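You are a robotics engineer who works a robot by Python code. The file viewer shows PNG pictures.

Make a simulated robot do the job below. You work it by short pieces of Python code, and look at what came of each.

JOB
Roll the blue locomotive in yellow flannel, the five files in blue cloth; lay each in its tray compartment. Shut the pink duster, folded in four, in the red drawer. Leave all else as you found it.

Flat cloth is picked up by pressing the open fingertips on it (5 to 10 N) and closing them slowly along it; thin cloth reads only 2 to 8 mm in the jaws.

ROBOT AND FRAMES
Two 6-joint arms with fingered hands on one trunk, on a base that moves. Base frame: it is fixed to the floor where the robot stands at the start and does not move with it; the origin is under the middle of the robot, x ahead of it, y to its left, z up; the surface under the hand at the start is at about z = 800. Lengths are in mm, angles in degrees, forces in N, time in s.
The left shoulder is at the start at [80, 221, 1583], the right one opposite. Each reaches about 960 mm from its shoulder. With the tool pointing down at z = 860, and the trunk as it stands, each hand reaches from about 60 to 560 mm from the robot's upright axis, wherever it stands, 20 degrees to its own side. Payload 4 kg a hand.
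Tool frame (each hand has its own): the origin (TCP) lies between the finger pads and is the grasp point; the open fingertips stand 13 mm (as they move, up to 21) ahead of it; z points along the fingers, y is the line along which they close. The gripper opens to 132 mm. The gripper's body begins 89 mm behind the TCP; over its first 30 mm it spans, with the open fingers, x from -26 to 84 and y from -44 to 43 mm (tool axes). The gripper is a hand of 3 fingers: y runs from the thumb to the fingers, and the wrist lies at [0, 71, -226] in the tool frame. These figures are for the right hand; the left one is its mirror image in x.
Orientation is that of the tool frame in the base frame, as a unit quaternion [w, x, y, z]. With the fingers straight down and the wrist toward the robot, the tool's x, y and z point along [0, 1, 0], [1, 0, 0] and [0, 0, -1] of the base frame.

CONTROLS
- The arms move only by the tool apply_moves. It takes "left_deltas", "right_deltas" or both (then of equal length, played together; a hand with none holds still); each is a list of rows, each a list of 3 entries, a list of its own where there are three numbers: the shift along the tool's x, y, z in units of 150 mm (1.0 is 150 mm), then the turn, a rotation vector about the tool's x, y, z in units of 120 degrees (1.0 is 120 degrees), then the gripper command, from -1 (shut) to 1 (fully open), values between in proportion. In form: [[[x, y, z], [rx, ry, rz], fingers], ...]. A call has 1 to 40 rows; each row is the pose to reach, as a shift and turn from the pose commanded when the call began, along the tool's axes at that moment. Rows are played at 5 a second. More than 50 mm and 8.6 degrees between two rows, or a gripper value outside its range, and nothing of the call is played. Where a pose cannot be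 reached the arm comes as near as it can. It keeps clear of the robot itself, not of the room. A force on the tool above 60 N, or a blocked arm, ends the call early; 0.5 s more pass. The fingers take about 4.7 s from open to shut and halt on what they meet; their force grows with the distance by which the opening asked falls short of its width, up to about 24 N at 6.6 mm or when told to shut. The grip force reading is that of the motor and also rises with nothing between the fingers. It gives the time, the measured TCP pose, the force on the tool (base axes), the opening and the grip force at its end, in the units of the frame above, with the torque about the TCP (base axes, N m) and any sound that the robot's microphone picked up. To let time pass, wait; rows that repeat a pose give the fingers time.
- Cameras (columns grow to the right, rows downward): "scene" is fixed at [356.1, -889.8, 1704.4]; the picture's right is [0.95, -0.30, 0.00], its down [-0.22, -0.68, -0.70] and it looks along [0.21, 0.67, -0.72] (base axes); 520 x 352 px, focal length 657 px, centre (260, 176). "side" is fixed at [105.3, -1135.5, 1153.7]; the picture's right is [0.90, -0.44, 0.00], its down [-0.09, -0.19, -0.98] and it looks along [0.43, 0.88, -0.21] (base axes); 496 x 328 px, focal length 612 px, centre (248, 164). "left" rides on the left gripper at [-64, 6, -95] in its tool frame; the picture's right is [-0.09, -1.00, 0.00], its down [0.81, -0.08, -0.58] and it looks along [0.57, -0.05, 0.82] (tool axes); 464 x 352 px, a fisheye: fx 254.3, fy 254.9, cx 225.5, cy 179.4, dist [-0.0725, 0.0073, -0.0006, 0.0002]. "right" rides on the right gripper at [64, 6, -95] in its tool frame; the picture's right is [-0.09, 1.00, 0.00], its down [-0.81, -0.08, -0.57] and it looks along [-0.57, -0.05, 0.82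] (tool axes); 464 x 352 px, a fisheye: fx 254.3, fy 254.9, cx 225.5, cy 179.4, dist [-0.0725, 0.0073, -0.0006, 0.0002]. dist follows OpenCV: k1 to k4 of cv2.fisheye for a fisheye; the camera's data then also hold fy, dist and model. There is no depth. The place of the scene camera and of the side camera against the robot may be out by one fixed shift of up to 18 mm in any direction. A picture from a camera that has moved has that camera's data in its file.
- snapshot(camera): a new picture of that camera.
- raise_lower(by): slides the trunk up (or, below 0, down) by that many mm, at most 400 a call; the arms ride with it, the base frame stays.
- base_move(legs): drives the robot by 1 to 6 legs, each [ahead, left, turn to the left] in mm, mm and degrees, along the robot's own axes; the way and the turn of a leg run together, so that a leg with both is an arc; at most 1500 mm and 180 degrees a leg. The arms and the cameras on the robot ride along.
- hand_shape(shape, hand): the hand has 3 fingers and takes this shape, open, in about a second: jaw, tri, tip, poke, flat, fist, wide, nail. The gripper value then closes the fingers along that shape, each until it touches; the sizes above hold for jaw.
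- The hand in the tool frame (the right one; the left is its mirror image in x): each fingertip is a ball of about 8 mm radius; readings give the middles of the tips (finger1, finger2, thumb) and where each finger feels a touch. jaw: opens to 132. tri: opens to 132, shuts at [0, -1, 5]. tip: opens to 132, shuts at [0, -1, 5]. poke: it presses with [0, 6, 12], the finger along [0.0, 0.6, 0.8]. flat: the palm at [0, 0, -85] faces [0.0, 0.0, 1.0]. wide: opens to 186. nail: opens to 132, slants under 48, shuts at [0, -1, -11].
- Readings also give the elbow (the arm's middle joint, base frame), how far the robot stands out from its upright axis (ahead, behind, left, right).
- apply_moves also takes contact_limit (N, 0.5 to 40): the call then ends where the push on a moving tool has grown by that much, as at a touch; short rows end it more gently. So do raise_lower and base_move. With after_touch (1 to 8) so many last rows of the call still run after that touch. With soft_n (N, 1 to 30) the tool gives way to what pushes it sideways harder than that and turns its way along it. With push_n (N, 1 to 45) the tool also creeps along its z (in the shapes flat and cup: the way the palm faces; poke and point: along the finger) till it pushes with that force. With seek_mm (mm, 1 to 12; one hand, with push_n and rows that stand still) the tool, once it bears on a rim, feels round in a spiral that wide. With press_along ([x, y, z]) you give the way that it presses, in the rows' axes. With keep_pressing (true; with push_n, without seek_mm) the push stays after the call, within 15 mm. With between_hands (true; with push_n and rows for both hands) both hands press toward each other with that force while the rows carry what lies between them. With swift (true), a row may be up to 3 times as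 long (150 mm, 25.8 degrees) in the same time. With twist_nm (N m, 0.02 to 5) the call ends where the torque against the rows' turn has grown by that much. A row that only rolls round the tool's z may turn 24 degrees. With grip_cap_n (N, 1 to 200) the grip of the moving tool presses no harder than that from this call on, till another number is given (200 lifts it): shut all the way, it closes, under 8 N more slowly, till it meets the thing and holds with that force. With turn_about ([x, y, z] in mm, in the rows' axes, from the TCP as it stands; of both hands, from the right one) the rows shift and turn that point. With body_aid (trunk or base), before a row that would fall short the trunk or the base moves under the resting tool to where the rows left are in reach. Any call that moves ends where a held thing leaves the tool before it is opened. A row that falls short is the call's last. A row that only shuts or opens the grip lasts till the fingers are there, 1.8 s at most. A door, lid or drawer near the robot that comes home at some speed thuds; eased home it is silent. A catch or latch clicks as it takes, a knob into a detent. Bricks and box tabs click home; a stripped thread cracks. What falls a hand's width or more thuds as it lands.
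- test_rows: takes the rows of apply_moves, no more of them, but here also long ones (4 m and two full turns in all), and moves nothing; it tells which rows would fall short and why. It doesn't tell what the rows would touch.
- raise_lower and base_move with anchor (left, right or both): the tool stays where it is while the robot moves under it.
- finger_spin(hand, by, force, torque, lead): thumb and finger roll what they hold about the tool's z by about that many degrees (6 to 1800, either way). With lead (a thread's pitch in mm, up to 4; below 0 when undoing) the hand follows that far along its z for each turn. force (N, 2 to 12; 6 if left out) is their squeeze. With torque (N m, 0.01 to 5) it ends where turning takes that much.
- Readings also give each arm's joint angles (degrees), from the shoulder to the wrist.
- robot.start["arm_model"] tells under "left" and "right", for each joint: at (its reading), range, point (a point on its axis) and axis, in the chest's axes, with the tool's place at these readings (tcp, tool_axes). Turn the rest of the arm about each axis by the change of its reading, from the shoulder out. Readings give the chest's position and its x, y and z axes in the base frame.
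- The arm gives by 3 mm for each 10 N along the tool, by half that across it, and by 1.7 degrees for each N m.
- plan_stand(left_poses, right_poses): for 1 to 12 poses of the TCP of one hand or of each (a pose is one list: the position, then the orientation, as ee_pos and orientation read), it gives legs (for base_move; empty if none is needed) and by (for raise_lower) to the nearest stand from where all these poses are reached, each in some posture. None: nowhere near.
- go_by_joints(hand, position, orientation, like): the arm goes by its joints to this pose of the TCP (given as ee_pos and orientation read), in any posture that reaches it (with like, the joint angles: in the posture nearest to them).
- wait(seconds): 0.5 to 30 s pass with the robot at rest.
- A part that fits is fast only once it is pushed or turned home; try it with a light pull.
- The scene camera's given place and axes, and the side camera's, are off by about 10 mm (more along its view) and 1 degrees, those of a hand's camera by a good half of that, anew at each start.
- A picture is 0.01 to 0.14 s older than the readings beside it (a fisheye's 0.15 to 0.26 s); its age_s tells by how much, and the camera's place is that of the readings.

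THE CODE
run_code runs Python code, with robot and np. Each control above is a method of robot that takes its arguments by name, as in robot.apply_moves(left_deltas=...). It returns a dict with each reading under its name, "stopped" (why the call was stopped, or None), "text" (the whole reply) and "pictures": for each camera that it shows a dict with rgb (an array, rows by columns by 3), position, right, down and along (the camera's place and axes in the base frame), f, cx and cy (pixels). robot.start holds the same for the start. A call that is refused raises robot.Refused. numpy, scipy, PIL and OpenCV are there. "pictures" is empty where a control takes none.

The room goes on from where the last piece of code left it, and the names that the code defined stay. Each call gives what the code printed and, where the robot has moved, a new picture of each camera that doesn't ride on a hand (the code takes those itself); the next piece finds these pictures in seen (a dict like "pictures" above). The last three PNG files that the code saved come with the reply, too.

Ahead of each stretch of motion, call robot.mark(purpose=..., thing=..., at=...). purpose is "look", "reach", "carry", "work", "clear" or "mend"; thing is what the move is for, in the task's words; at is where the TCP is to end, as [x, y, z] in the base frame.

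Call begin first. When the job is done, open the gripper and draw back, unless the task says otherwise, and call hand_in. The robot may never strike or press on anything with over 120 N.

Request:
begin()

```text
The code runs in /workdir/runs/start0.
time: 0.0
left_ee_pos: [552.2, 127.6, 913.0]
left_orientation: [-0.001, 0.707, 0.707, -0.001]
left_wrist_force: [0.0, 0.0, 0.0]
left_torque: [0.0, 0.0, 0.0]
left_gripper_width: 131.8
left_finger_force: 0.0
left_shape: jaw
left_fingertips: [[-12.0, 74.3, 5.1], [12.5, 73.9, 5.6], [0.1, -75.1, 4.0]]
left_joint angles: [-9.7, 33.3, 0.0, 37.3, 6.6, -110.0, 9.8]
left_elbow: [314.0, 181.0, 1290.0]
right_ee_pos: [577.1, -361.2, 964.9]
right_orientation: [0.0, 0.707, 0.707, 0.0]
right_wrist_force: [0.0, 0.0, 0.0]
right_torque: [0.0, 0.0, 0.0]
right_gripper_width: 131.8
right_finger_force: 0.0
right_shape: jaw
right_fingertips: [[11.6, 74.3, 5.5], [-12.3, 74.0, 5.2], [-0.6, -74.7, 3.7]]
right_joint angles: [13.9, 37.0, 0.0, 40.1, -9.9, -115.8, -15.1]
right_elbow: [329.0, -282.0, 1306.0]
trunk travel left (down, up): [-835.0, 5.0]
robot x, y, heading: [1.2, -0.9, 0.2]
stands out: [710.0, 290.0, 300.0, 410.0]
chest position: [5.3, -1.0, 1582.7]
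chest axes: [[1.0, 0.0, -0.0033], [0.0, 1.0, 0.0007], [0.0033, -0.0007, 1.0]]
at 0 s; pictures: scene, side
```

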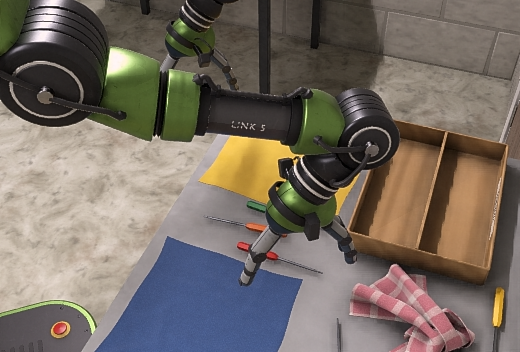

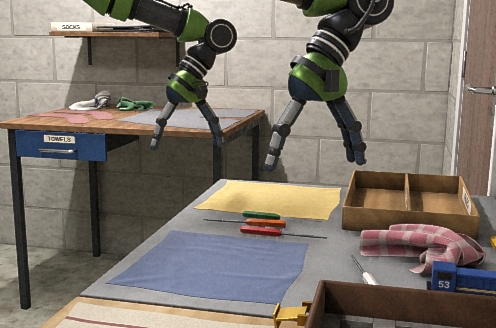

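```python
import os, json
from PIL import Image
print(os.getcwd(), os.listdir('.'))
print({k:v for k,v in robot.start.items() if k not in('pictures','text')})
def save(p,name,s=2):
    im=Image.fromarray(np.asarray(p['rgb']).astype(np.uint8))
    im=im.resize((im.width*s,im.height*s),Image.LANCZOS); im.save(name)
P0={}
for c in ['scene','side','left','right']:
    r=robot.snapshot(camera=c)
    p=r['pictures'][c]; P0[c]=p
    print(c,{k:v for k,v in p.items() if k!='rgb'})
save(P0['left'],'l0.png');save(P0['right'],'r0.png');save(P0['scene'],'s0.png')
```

```text
/workdir/runs/start0 ['now.json', '.link', '.new', '.mark', '.shown', 'printed.txt', 'pics']
{'stopped': None, 'time': 0.0, 'left_ee_pos': [552.2, 127.6, 913.0], 'left_orientation': [-0.001, 0.707, 0.707, -0.001], 'left_wrist_force': [0.0, 0.0, 0.0], 'left_torque': [0.0, 0.0, 0.0], 'left_gripper_width': 131.8, 'left_finger_force': 0.0, 'left_shape': 'jaw', 'left_fingertips': [[-12.0, 74.3, 5.1], [12.5, 73.9, 5.6], [0.1, -75.1, 4.0]], 'left_joint angles': [-9.7, 33.3, 0.0, 37.3, 6.6, -110.0, 9.8], 'left_elbow': [314.0, 181.0, 1290.0], 'right_ee_pos': [577.1, -361.2, 964.9], 'right_orientation': [0.0, 0.707, 0.707, 0.0], 'right_wrist_force': [0.0, 0.0, 0.0], 'right_torque': [0.0, 0.0, 0.0], 'right_gripper_width': 131.8, 'right_finger_force': 0.0, 'right_shape': 'jaw', 'right_fingertips': [[11.6, 74.3, 5.5], [-12.3, 74.0, 5.2], [-0.6, -74.7, 3.7]], 'right_joint angles': [13.9, 37.0, 0.0, 40.1, -9.9, -115.8, -15.1], 'right_elbow': [329.0, -282.0, 1306.0], 'trunk travel left (down, up)': [-835.0, 5.0], 'robot x, y, heading': [1.2, -0.9, 0.2], 'stands out': [710.0, 290.0, 300.0, 410.0], 'chest position': [5.3, -1.0, 1582.7], 'chest axes': [[1.0, 0.0, -0.0033], [0.0, 1.0, 0.0007], [0.0033, -0.0007, 1.0]], 'arm_model':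 {'left': {'at': [-9.74, 33.28, 0.0, 37.3, 6.63, -109.96, 9.76], 'range': [[-107.0, 107.0], [-66.0, 124.0], [0.0, 0.0], [2.0, 147.0], [-164.0, 164.0], [-115.0, 115.0], [-172.0, 172.0]], 'point': [[74.4, 221.9, 103.9], [74.7, 221.9, 0.2], [135.8, 211.4, -93.6], [309.7, 181.5, -291.6], [399.3, 166.1, -363.5], [615.7, 129.0, -440.1], [571.0, 128.9, -493.9]], 'axis': [[-0.0033, 0.0007, 1.0], [-0.1692, -0.9856, 0.0001], [0.0, 0.0, 0.0], [-0.1692, -0.9856, 0.0001], [-0.9306, 0.1598, 0.3293], [-0.1306, -0.9854, 0.109], [0.6391, 0.0004, 0.7692]], 'slides': [False, False, False, False, False, False, False], 'tcp': [546.1, 128.8, -666.0], 'tool_axes': [[0.0002, 1.0, -0.0007], [1.0, -0.0001, 0.0049], [0.0049, -0.0007, -1.0]]}, 'right': {'at': [13.91, 37.01, 0.0, 40.09, -9.85, -115.78, -15.08], 'range': [[-107.0, 107.0], [-66.0, 124.0], [0.0, 0.0], [2.0, 147.0], [-164.0, 164.0], [-115.0, 115.0], [-172.0, 172.0]], 'point': [[74.3, -219.7, 104.1], [74.7, -219.8, 0.5], [140.7, -236.1, -89.1], [324.2, -281.5, -275.2], [419.7, -305.2, -336.3], [639.9, -359.7, -387.4], [595.2, -359.8, -441.3]], 'axis': [[0.0033, -0.0007, -1.0], [-0.2404, -0.9707, -0.0002], [0.0, 0.0, 0.0], [-0.2404, -0.9707, -0.0002], [0.9469, -0.2345, -0.2198], [-0.2004, -0.9654, 0.1668], [-0.6382, -0.0005, -0.7699]], 'slides': [False, False, False, False, False, False, False], 'tcp': [570.6, -359.9, -613.4], 'tool_axes': [[0.0001, 1.0, -0.0007], [1.0, -0.0001, 0.006], [0.006, -0.0007, -1.0]]}}}
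scene {'position': array([ 356.1, -889.8, 1704.4]), 'right': array([ 0.9537, -0.3007,  0.    ]), 'down': array([-0.2155, -0.6835, -0.6975]), 'along': array([ 0.2097,  0.6652, -0.7166]), 'f': 656.8, 'cx': 260.0, 'cy': 176.0, 'age_s': 0.019}
side {'position': array([  105.3, -1135.5,  1153.7]), 'right': array([ 0.8969, -0.4423,  0.    ]), 'down': array([-0.0933, -0.1893, -0.9775]), 'along': array([ 0.4323,  0.8767, -0.211 ]), 'f': 612.1, 'cx': 248.0, 'cy': 164.0, 'age_s': 0.021}
left {'position': array([ 559.1,   64. , 1006.8]), 'right': array([-0.9956, -0.0936,  0.0017]), 'down': array([-0.0756,  0.8143,  0.5755]), 'along': array([-0.0552,  0.5728, -0.8178]), 'f': 254.3, 'cx': 225.5, 'cy': 179.4, 'fy': 254.9, 'dist': array([-0.0725,  0.0073, -0.0006,  0.0002]), 'model': 'fisheye', 'age_s': 0.18}
right {'position': array([ 582.9, -297.5, 1059.3]), 'right': array([ 9.958e-01, -9.190e-02, -7.000e-04]), 'down': array([-0.0748, -0.8147,  0.5751]), 'along': array([-0.0534, -0.5726, -0.818 ]), 'f': 254.3, 'cx': 225.5, 'cy': 179.4, 'fy': 254.9, 'dist': array([-0.0725,  0.0073, -0.0006,  0.0002]), 'model': 'fisheye', 'age_s': 0.222}
at 0 s; pictures: l0.png, r0.png, s0.png
```

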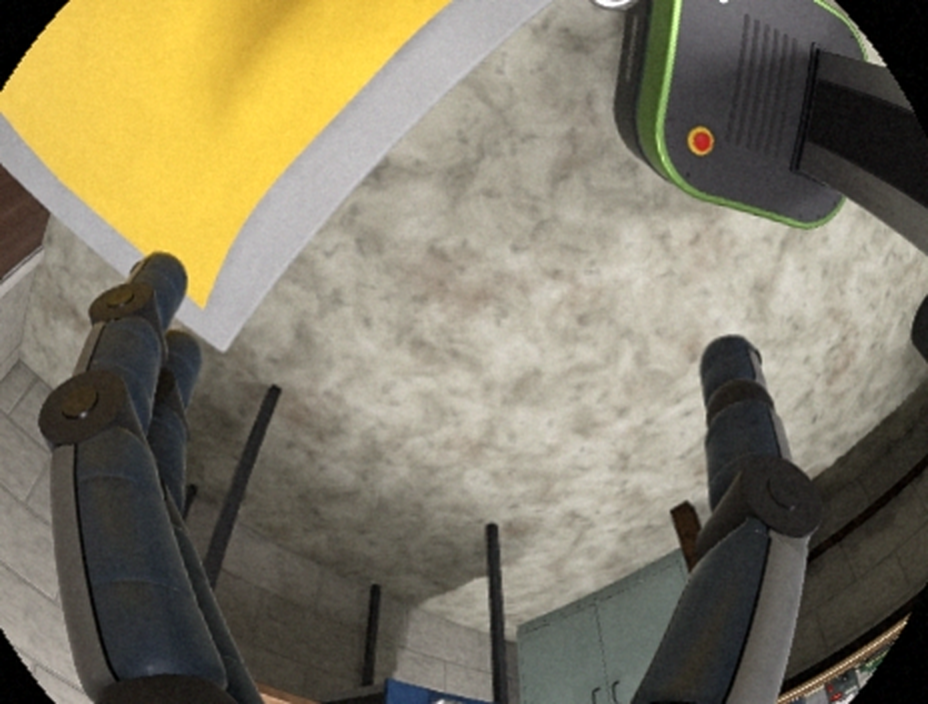

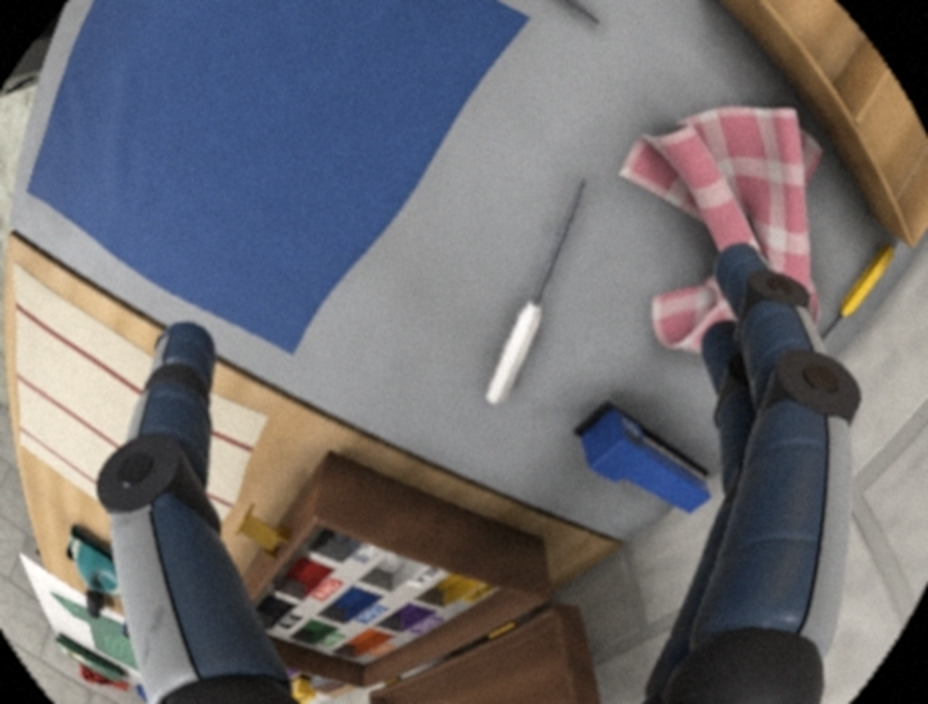

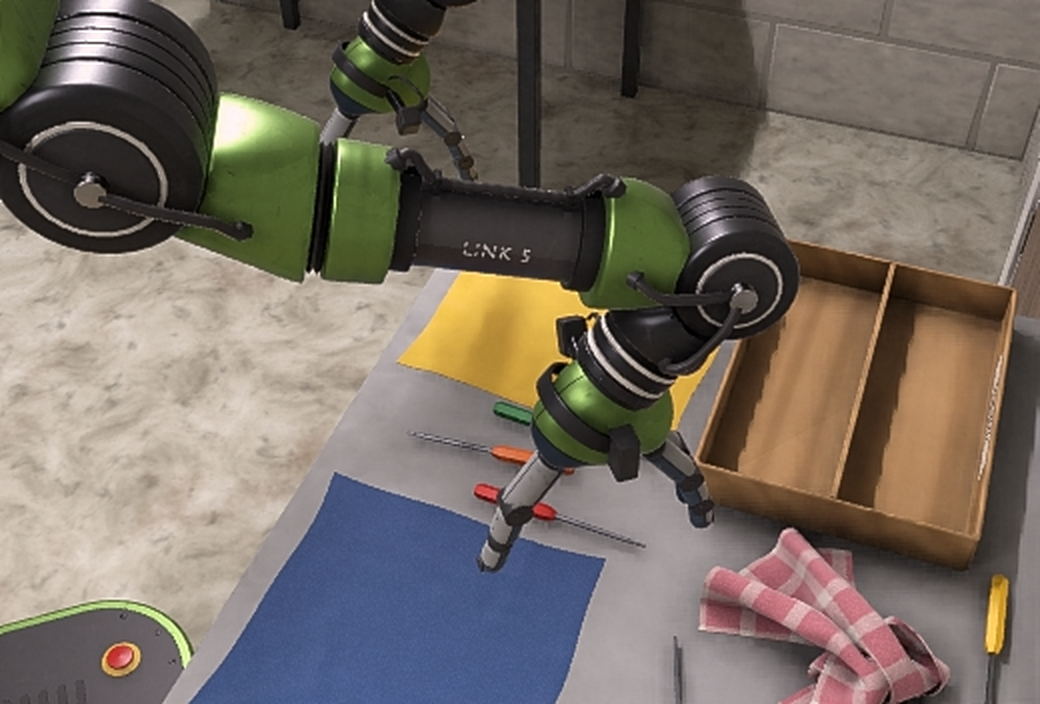

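```python
def crop(p,box,name,s=4):
    im=Image.fromarray(np.asarray(p['rgb']).astype(np.uint8)).crop(box)
    im=im.resize((im.width*s,im.height*s),Image.BICUBIC); im.save(name)
save(P0['side'],'a.png',3)
crop(P0['side'],(300,150,496,328),'b.png',6)
crop(P0['scene'],(330,100,520,352),'c.png',5)
```

```text
at 0 s; pictures: a.png, b.png, c.png
```

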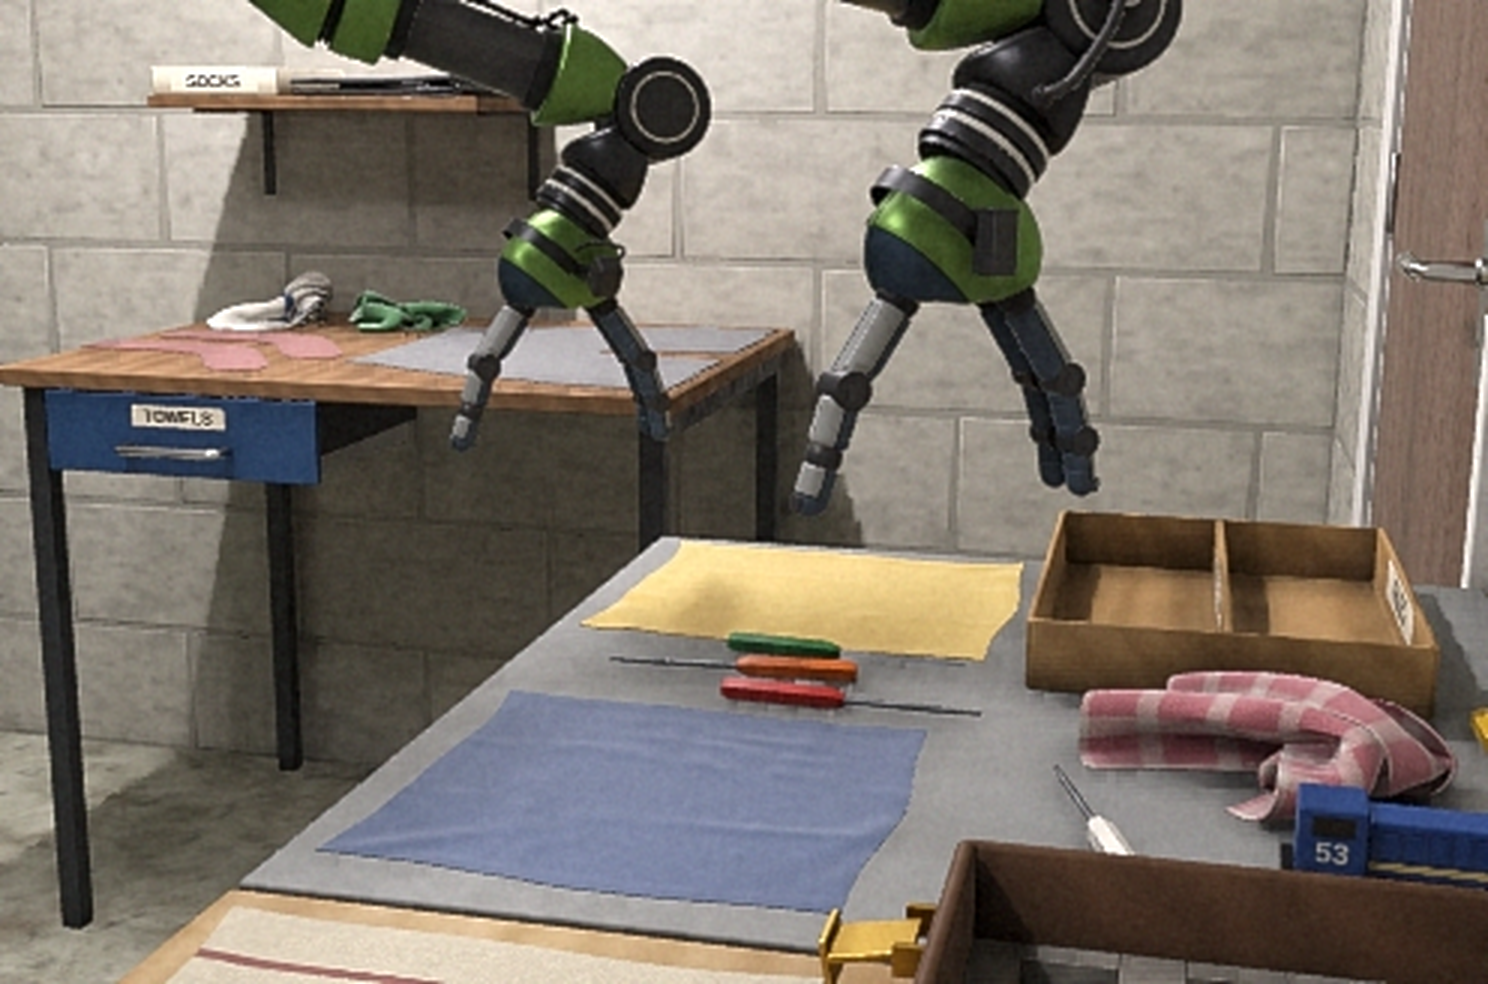

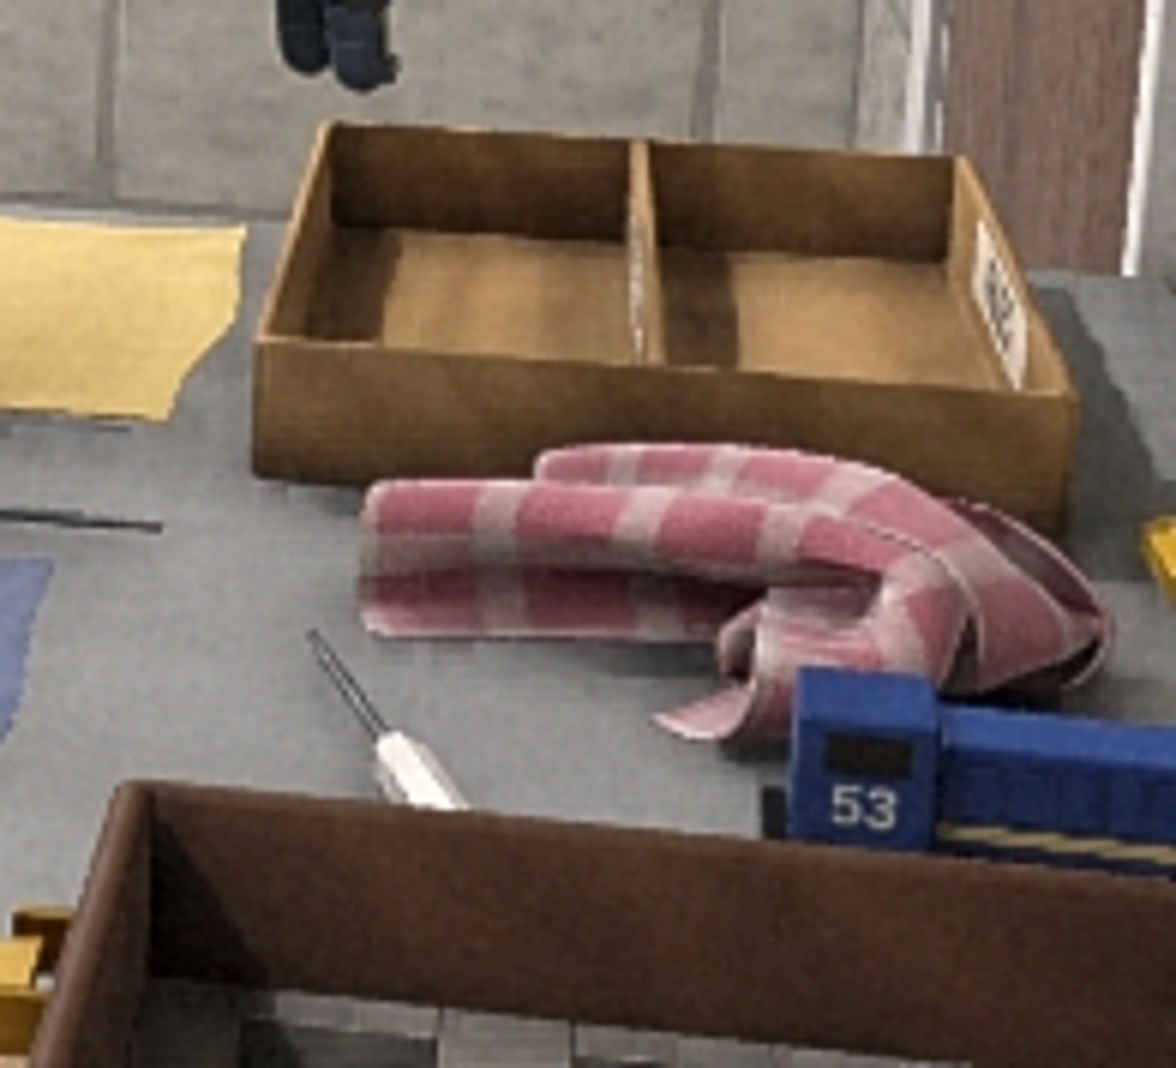

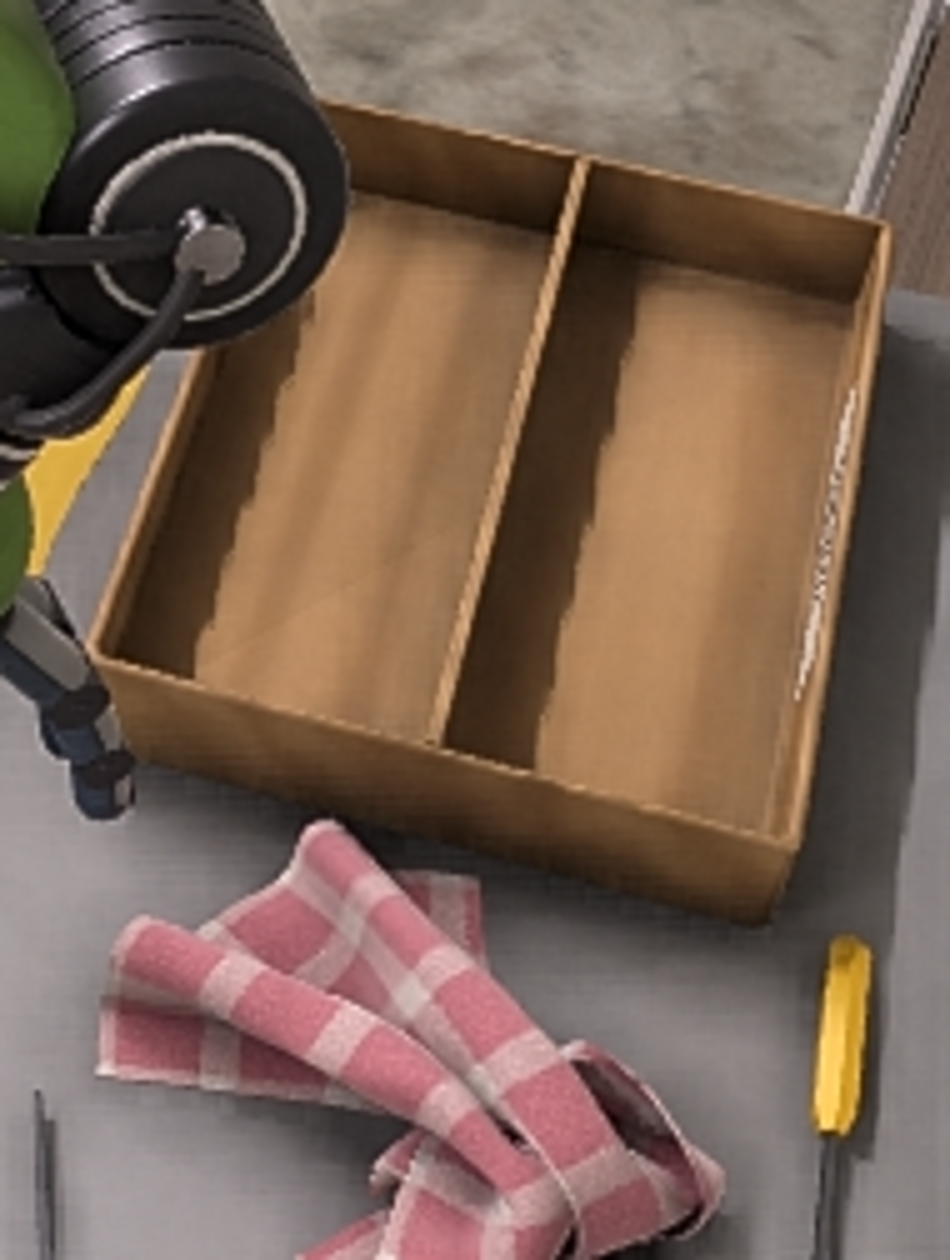

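```python
import cv2
from scipy.spatial.transform import Rotation as Rot
from PIL import ImageDraw
def proj(p,X):
    X=np.asarray(X,float); d=X-np.asarray(p['position'])
    x=d@np.asarray(p['right']); y=d@np.asarray(p['down']); z=d@np.asarray(p['along'])
    if p.get('model')=='fisheye':
        r=np.hypot(x,y); th=np.arctan2(r,z); k=p['dist']
        td=th*(1+k[0]*th**2+k[1]*th**4+k[2]*th**6+k[3]*th**8)
        s=td/np.maximum(r,1e-9)
        u=p['f']*x*s+p['cx']; v=p['fy']*y*s+p['cy']
        bad=th>1.45
    else:
        u=p['f']*x/z+p['cx']; v=p['f']*y/z+p['cy']; bad=z<=0
    u=np.where(bad,-1e4,u); v=np.where(bad,-1e4,v)
    return np.stack([u,v],-1)
def ray(p,u,v):
    if p.get('model')=='fisheye':
        a=(u-p['cx'])/p['f']; b=(v-p['cy'])/p['fy']; td=np.hypot(a,b); th=td; k=p['dist']
        for _ in range(30):
            th=td/(1+k[0]*th**2+k[1]*th**4+k[2]*th**6+k[3]*th**8)
        s=np.sin(th)/max(td,1e-9); d=np.array([a*s,b*s,np.cos(th)])
    else:
        d=np.array([(u-p['cx'])/p['f'],(v-p['cy'])/p['f'],1.])
    w=d[0]*np.asarray(p['right'])+d[1]*np.asarray(p['down'])+d[2]*np.asarray(p['along'])
    return w/np.linalg.norm(w)
def hit(p,u,v,z=800):
    w=ray(p,u,v); o=np.asarray(p['position']); return o+w*(z-o[2])/w[2]
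def tri(*obs):
    A=np.zeros((3,3));b=np.zeros(3)
    for p,u,v in obs:
        w=ray(p,u,v);M=np.eye(3)-np.outer(w,w);A+=M;b+=M@np.asarray(p['position'])
    X=np.linalg.solve(A,b)
    res=[np.linalg.norm(np.cross(X-np.asarray(p['position']),ray(p,u,v))) for p,u,v in obs]
    return X.round(1),np.round(res,1)
def ortho(p,name=None,z=800,xr=(250,1150),yr=(-750,250),s=1.0,grid=50,pts=None):
    # picture: up = +x, left = +y
    W=int((yr[1]-yr[0])*s);H=int((xr[1]-xr[0])*s)
    Y,X=np.meshgrid(yr[1]-(np.arange(W)+.5)/s, xr[1]-(np.arange(H)+.5)/s)
    uv=proj(p,np.stack([X,Y,np.full_like(X,z)],-1)).astype(np.float32)
    off=0.5 if p.get('model')!='fisheye' else 0
    im=cv2.remap(np.asarray(p['rgb']).astype(np.uint8),uv[...,0]-off,uv[...,1]-off,cv2.INTER_CUBIC)
    I=Image.fromarray(im)
    if grid:
        d=ImageDraw.Draw(I,'RGBA')
        for x in range(int(np.ceil(xr[0]/grid))*grid,int(xr[1])+1,grid):
            v=(xr[1]-x)*s; d.line([(0,v),(W,v)],fill=(0,255,255,70)); d.text((2,v-11),str(x),fill=(255,255,0,255),stroke_width=1,stroke_fill=(0,0,0,255))
        for y in range(int(np.ceil(yr[0]/grid))*grid,int(yr[1])+1,grid):
            u=(yr[1]-y)*s; d.line([(u,0),(u,H)],fill=(0,255,255,70)); d.text((u+2,2),str(y),fill=(255,255,0,255),stroke_width=1,stroke_fill=(0,0,0,255))
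        for q in (pts or []):
            u=(yr[1]-q[1])*s; v=(xr[1]-q[0])*s; d.ellipse([u-3,v-3,u+3,v+3],outline=(255,0,0,255),width=2)
    if name: I.save(name)
    return I
ortho(P0['scene'],'a.png',xr=(250,1250),yr=(-800,300),s=1.1)
ortho(P0['right'],'b.png',xr=(250,1250),yr=(-1100,0),s=1.1)
ortho(P0['side'],'c.png',xr=(250,1250),yr=(-800,300),s=1.1)
```

```text
at 0 s; pictures: a.png, b.png, c.png
```

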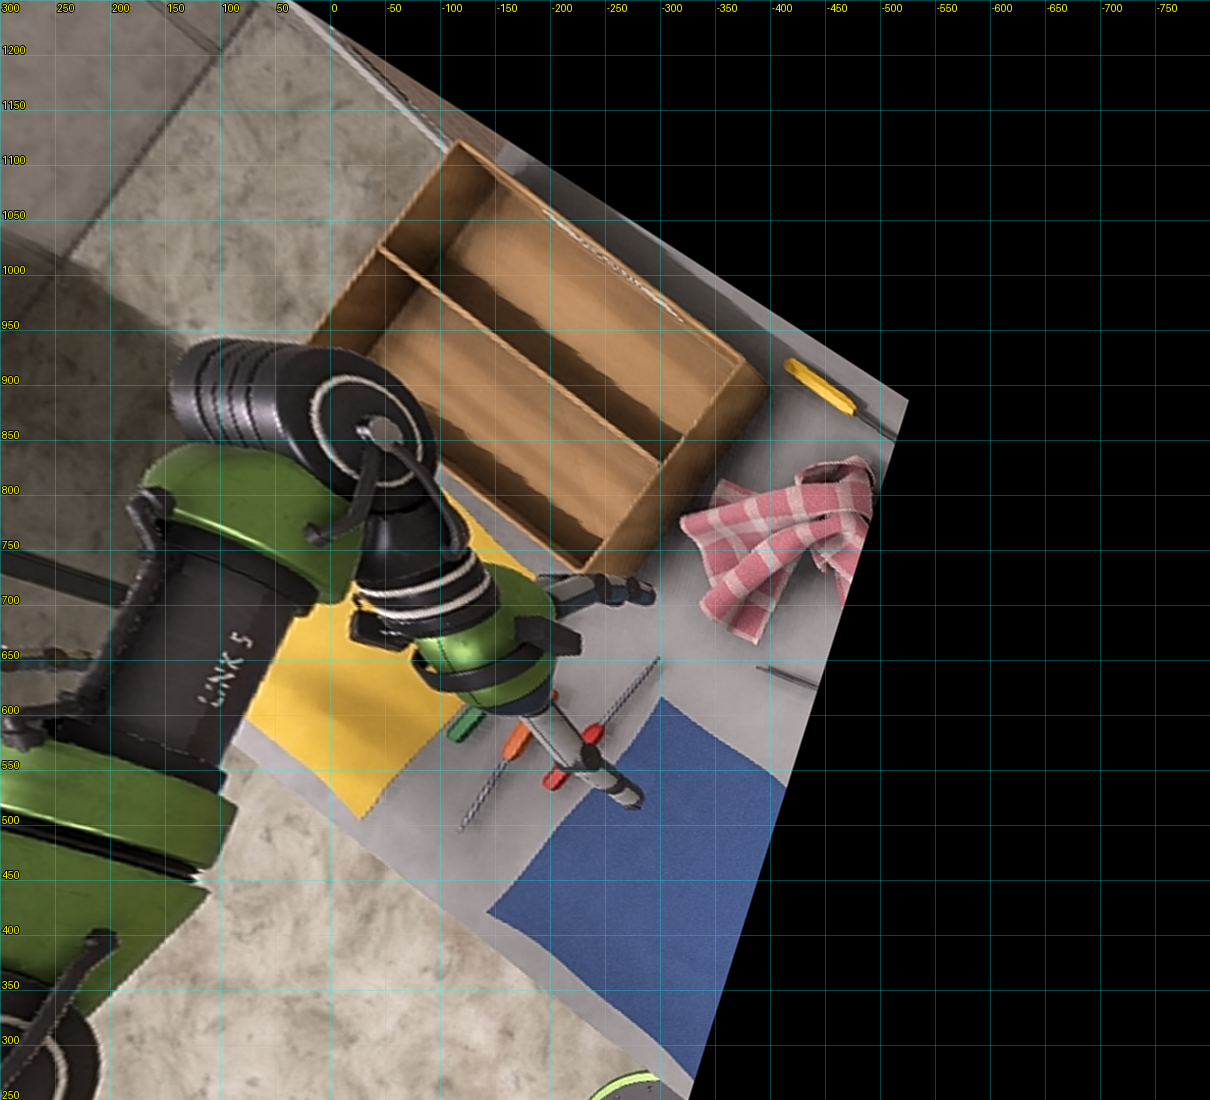

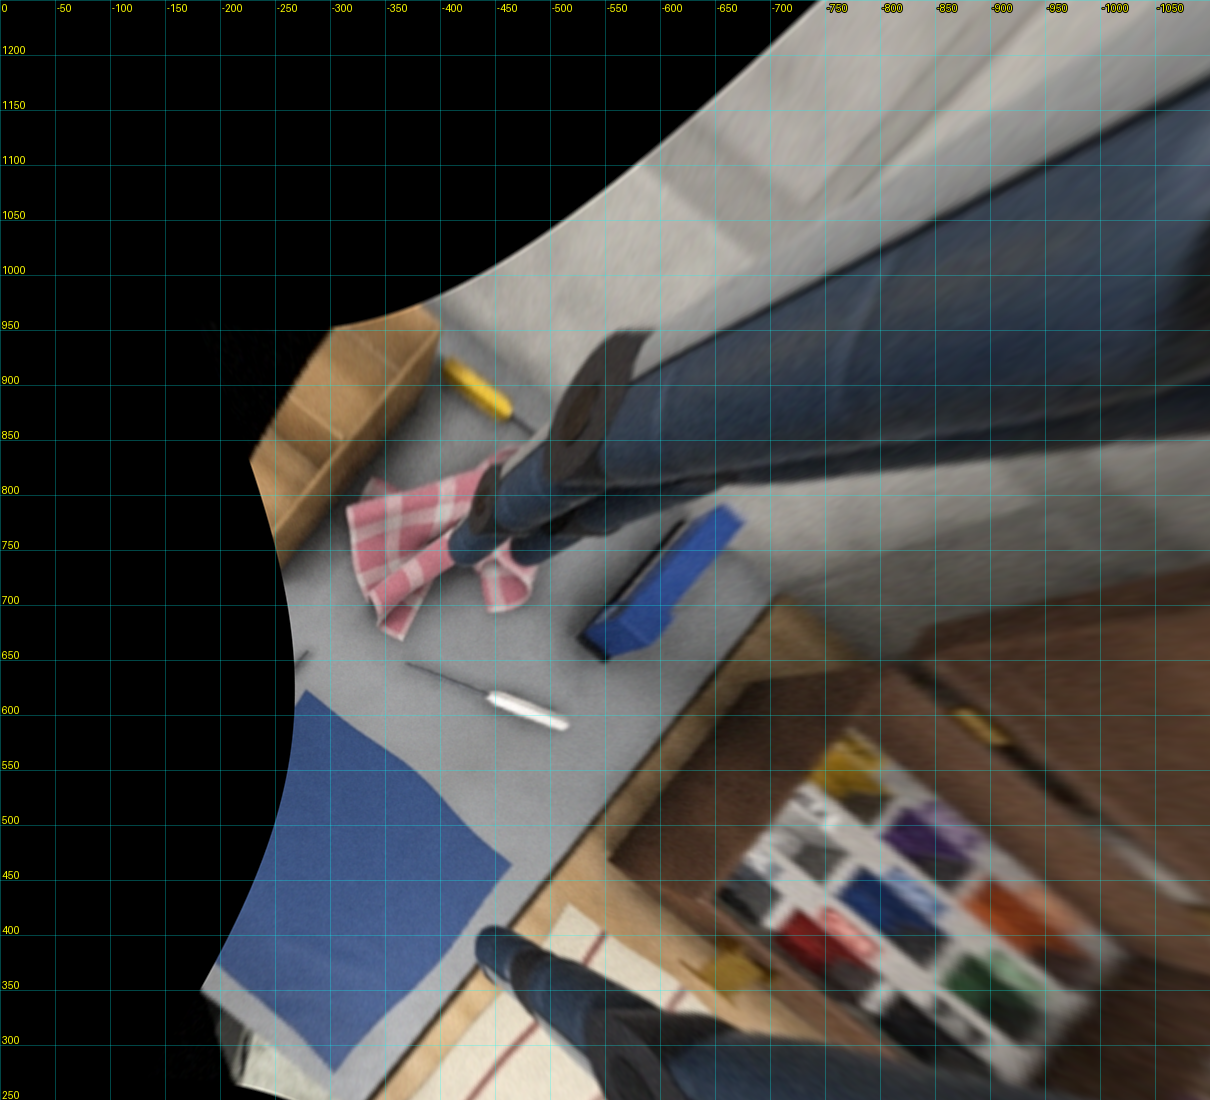

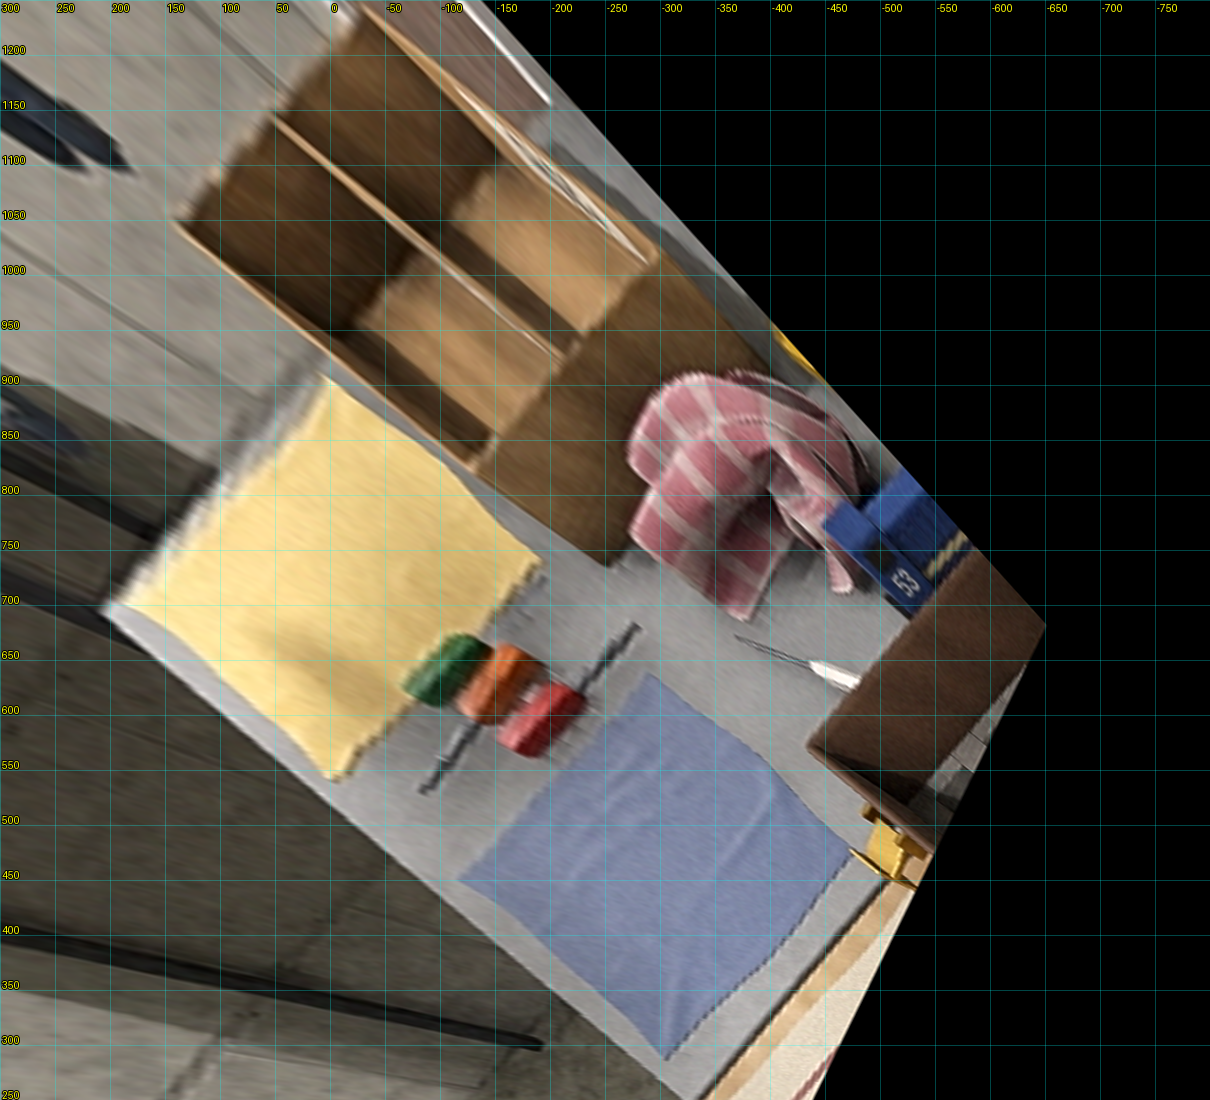

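```python
AM=robot.start['arm_model']
def fk_chest(h,q,allp=False):
    m=AM[h]; R=np.eye(3); t=np.zeros(3); pts=[]
    for i in range(7):
        a=np.array(m['axis'][i]); p=np.array(m['point'][i])
        pts.append(R@p+t)
        if np.linalg.norm(a)<.5: continue
        Ri=Rot.from_rotvec(a/np.linalg.norm(a)*np.radians(q[i]-m['at'][i])).as_matrix()
        t=t+R@(p-Ri@p); R=R@Ri
    P=R@np.array(m['tcp'])+t; Rt=R@np.array(m['tool_axes']).T
    return (P,Rt,pts) if allp else (P,Rt)
for h in ['left','right']:
    P,Rt,pts=fk_chest(h,[0,0,0,0,0,0,0],True); print(h,P.round(),Rt.round(2),np.round(pts))
# table frame
TH=np.radians(-39.0); eU=np.array([np.cos(TH),np.sin(TH),0]); eV=np.array([-np.sin(TH),np.cos(TH),0]); eZ=np.array([0,0,1.])
RT=np.stack([eU,eV,eZ],1)
def B(u,v=None,z=None):
    if v is None: return np.asarray(u,float)@RT.T
    return RT@np.array([u,v,z],float)
def T(X): return np.asarray(X,float)@RT
def orthoT(p,name=None,z=800,ur=(330,1080),vr=(-200,660),s=1.3,grid=50,pts=None,lines=None):
    W=int((vr[1]-vr[0])*s);H=int((ur[1]-ur[0])*s)
    V,U=np.meshgrid(vr[1]-(np.arange(W)+.5)/s, ur[1]-(np.arange(H)+.5)/s)
    uv=proj(p,B(np.stack([U,V,np.full_like(U,z)],-1))).astype(np.float32)
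    im=cv2.remap(np.asarray(p['rgb']).astype(np.uint8),uv[...,0]-.5,uv[...,1]-.5,cv2.INTER_CUBIC)
    I=Image.fromarray(im)
    d=ImageDraw.Draw(I,'RGBA')
    if grid:
        for x in range(int(np.ceil(ur[0]/grid))*grid,int(ur[1])+1,grid):
            v=(ur[1]-x)*s; d.line([(0,v),(W,v)],fill=(0,255,255,70)); d.text((2,v-11),str(x),fill=(255,255,0,255),stroke_width=1,stroke_fill=(0,0,0,255))
        for y in range(int(np.ceil(vr[0]/grid))*grid,int(vr[1])+1,grid):
            u=(vr[1]-y)*s; d.line([(u,0),(u,H)],fill=(0,255,255,70)); d.text((u+2,2),str(y),fill=(255,255,0,255),stroke_width=1,stroke_fill=(0,0,0,255))
    for q in (pts or []):
        u=(vr[1]-q[1])*s; v=(ur[1]-q[0])*s; d.ellipse([u-3,v-3,u+3,v+3],outline=(255,0,0,255),width=2)
    for L in (lines or []):
        d.line([((vr[1]-q[1])*s,(ur[1]-q[0])*s) for q in L],fill=(255,0,255,255),width=1)
    if name: I.save(name)
    return I
a=orthoT(P0['scene'],'a.png'); b=orthoT(P0['right'],'b.png',vr=(-500,360)); c=orthoT(P0['left'],'c.png',ur=(-100,800),vr=(-100,800),s=1.1)
```

```text
left [ 169.  221. -935.] [[ 0.    0.76  0.65]
 [ 1.    0.   -0.  ]
 [-0.    0.65 -0.76]] [[  74.  222.  104.]
 [  75.  222.    0.]
 [  75.  222. -112.]
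 [ 114.  222. -375.]
 [  76.  222. -484.]
 [  77.  221. -717.]
 [  77.  221. -787.]]
right [ 169. -220. -934.] [[-0.    0.76  0.65]
 [ 1.    0.   -0.  ]
 [-0.    0.65 -0.76]] [[  74. -220.  104.]
 [  75. -220.    1.]
 [  75. -220. -112.]
 [ 114. -220. -374.]
 [  76. -220. -484.]
 [  77. -220. -716.]
 [  77. -220. -786.]]
at 0 s; pictures: a.png, b.png, c.png
```

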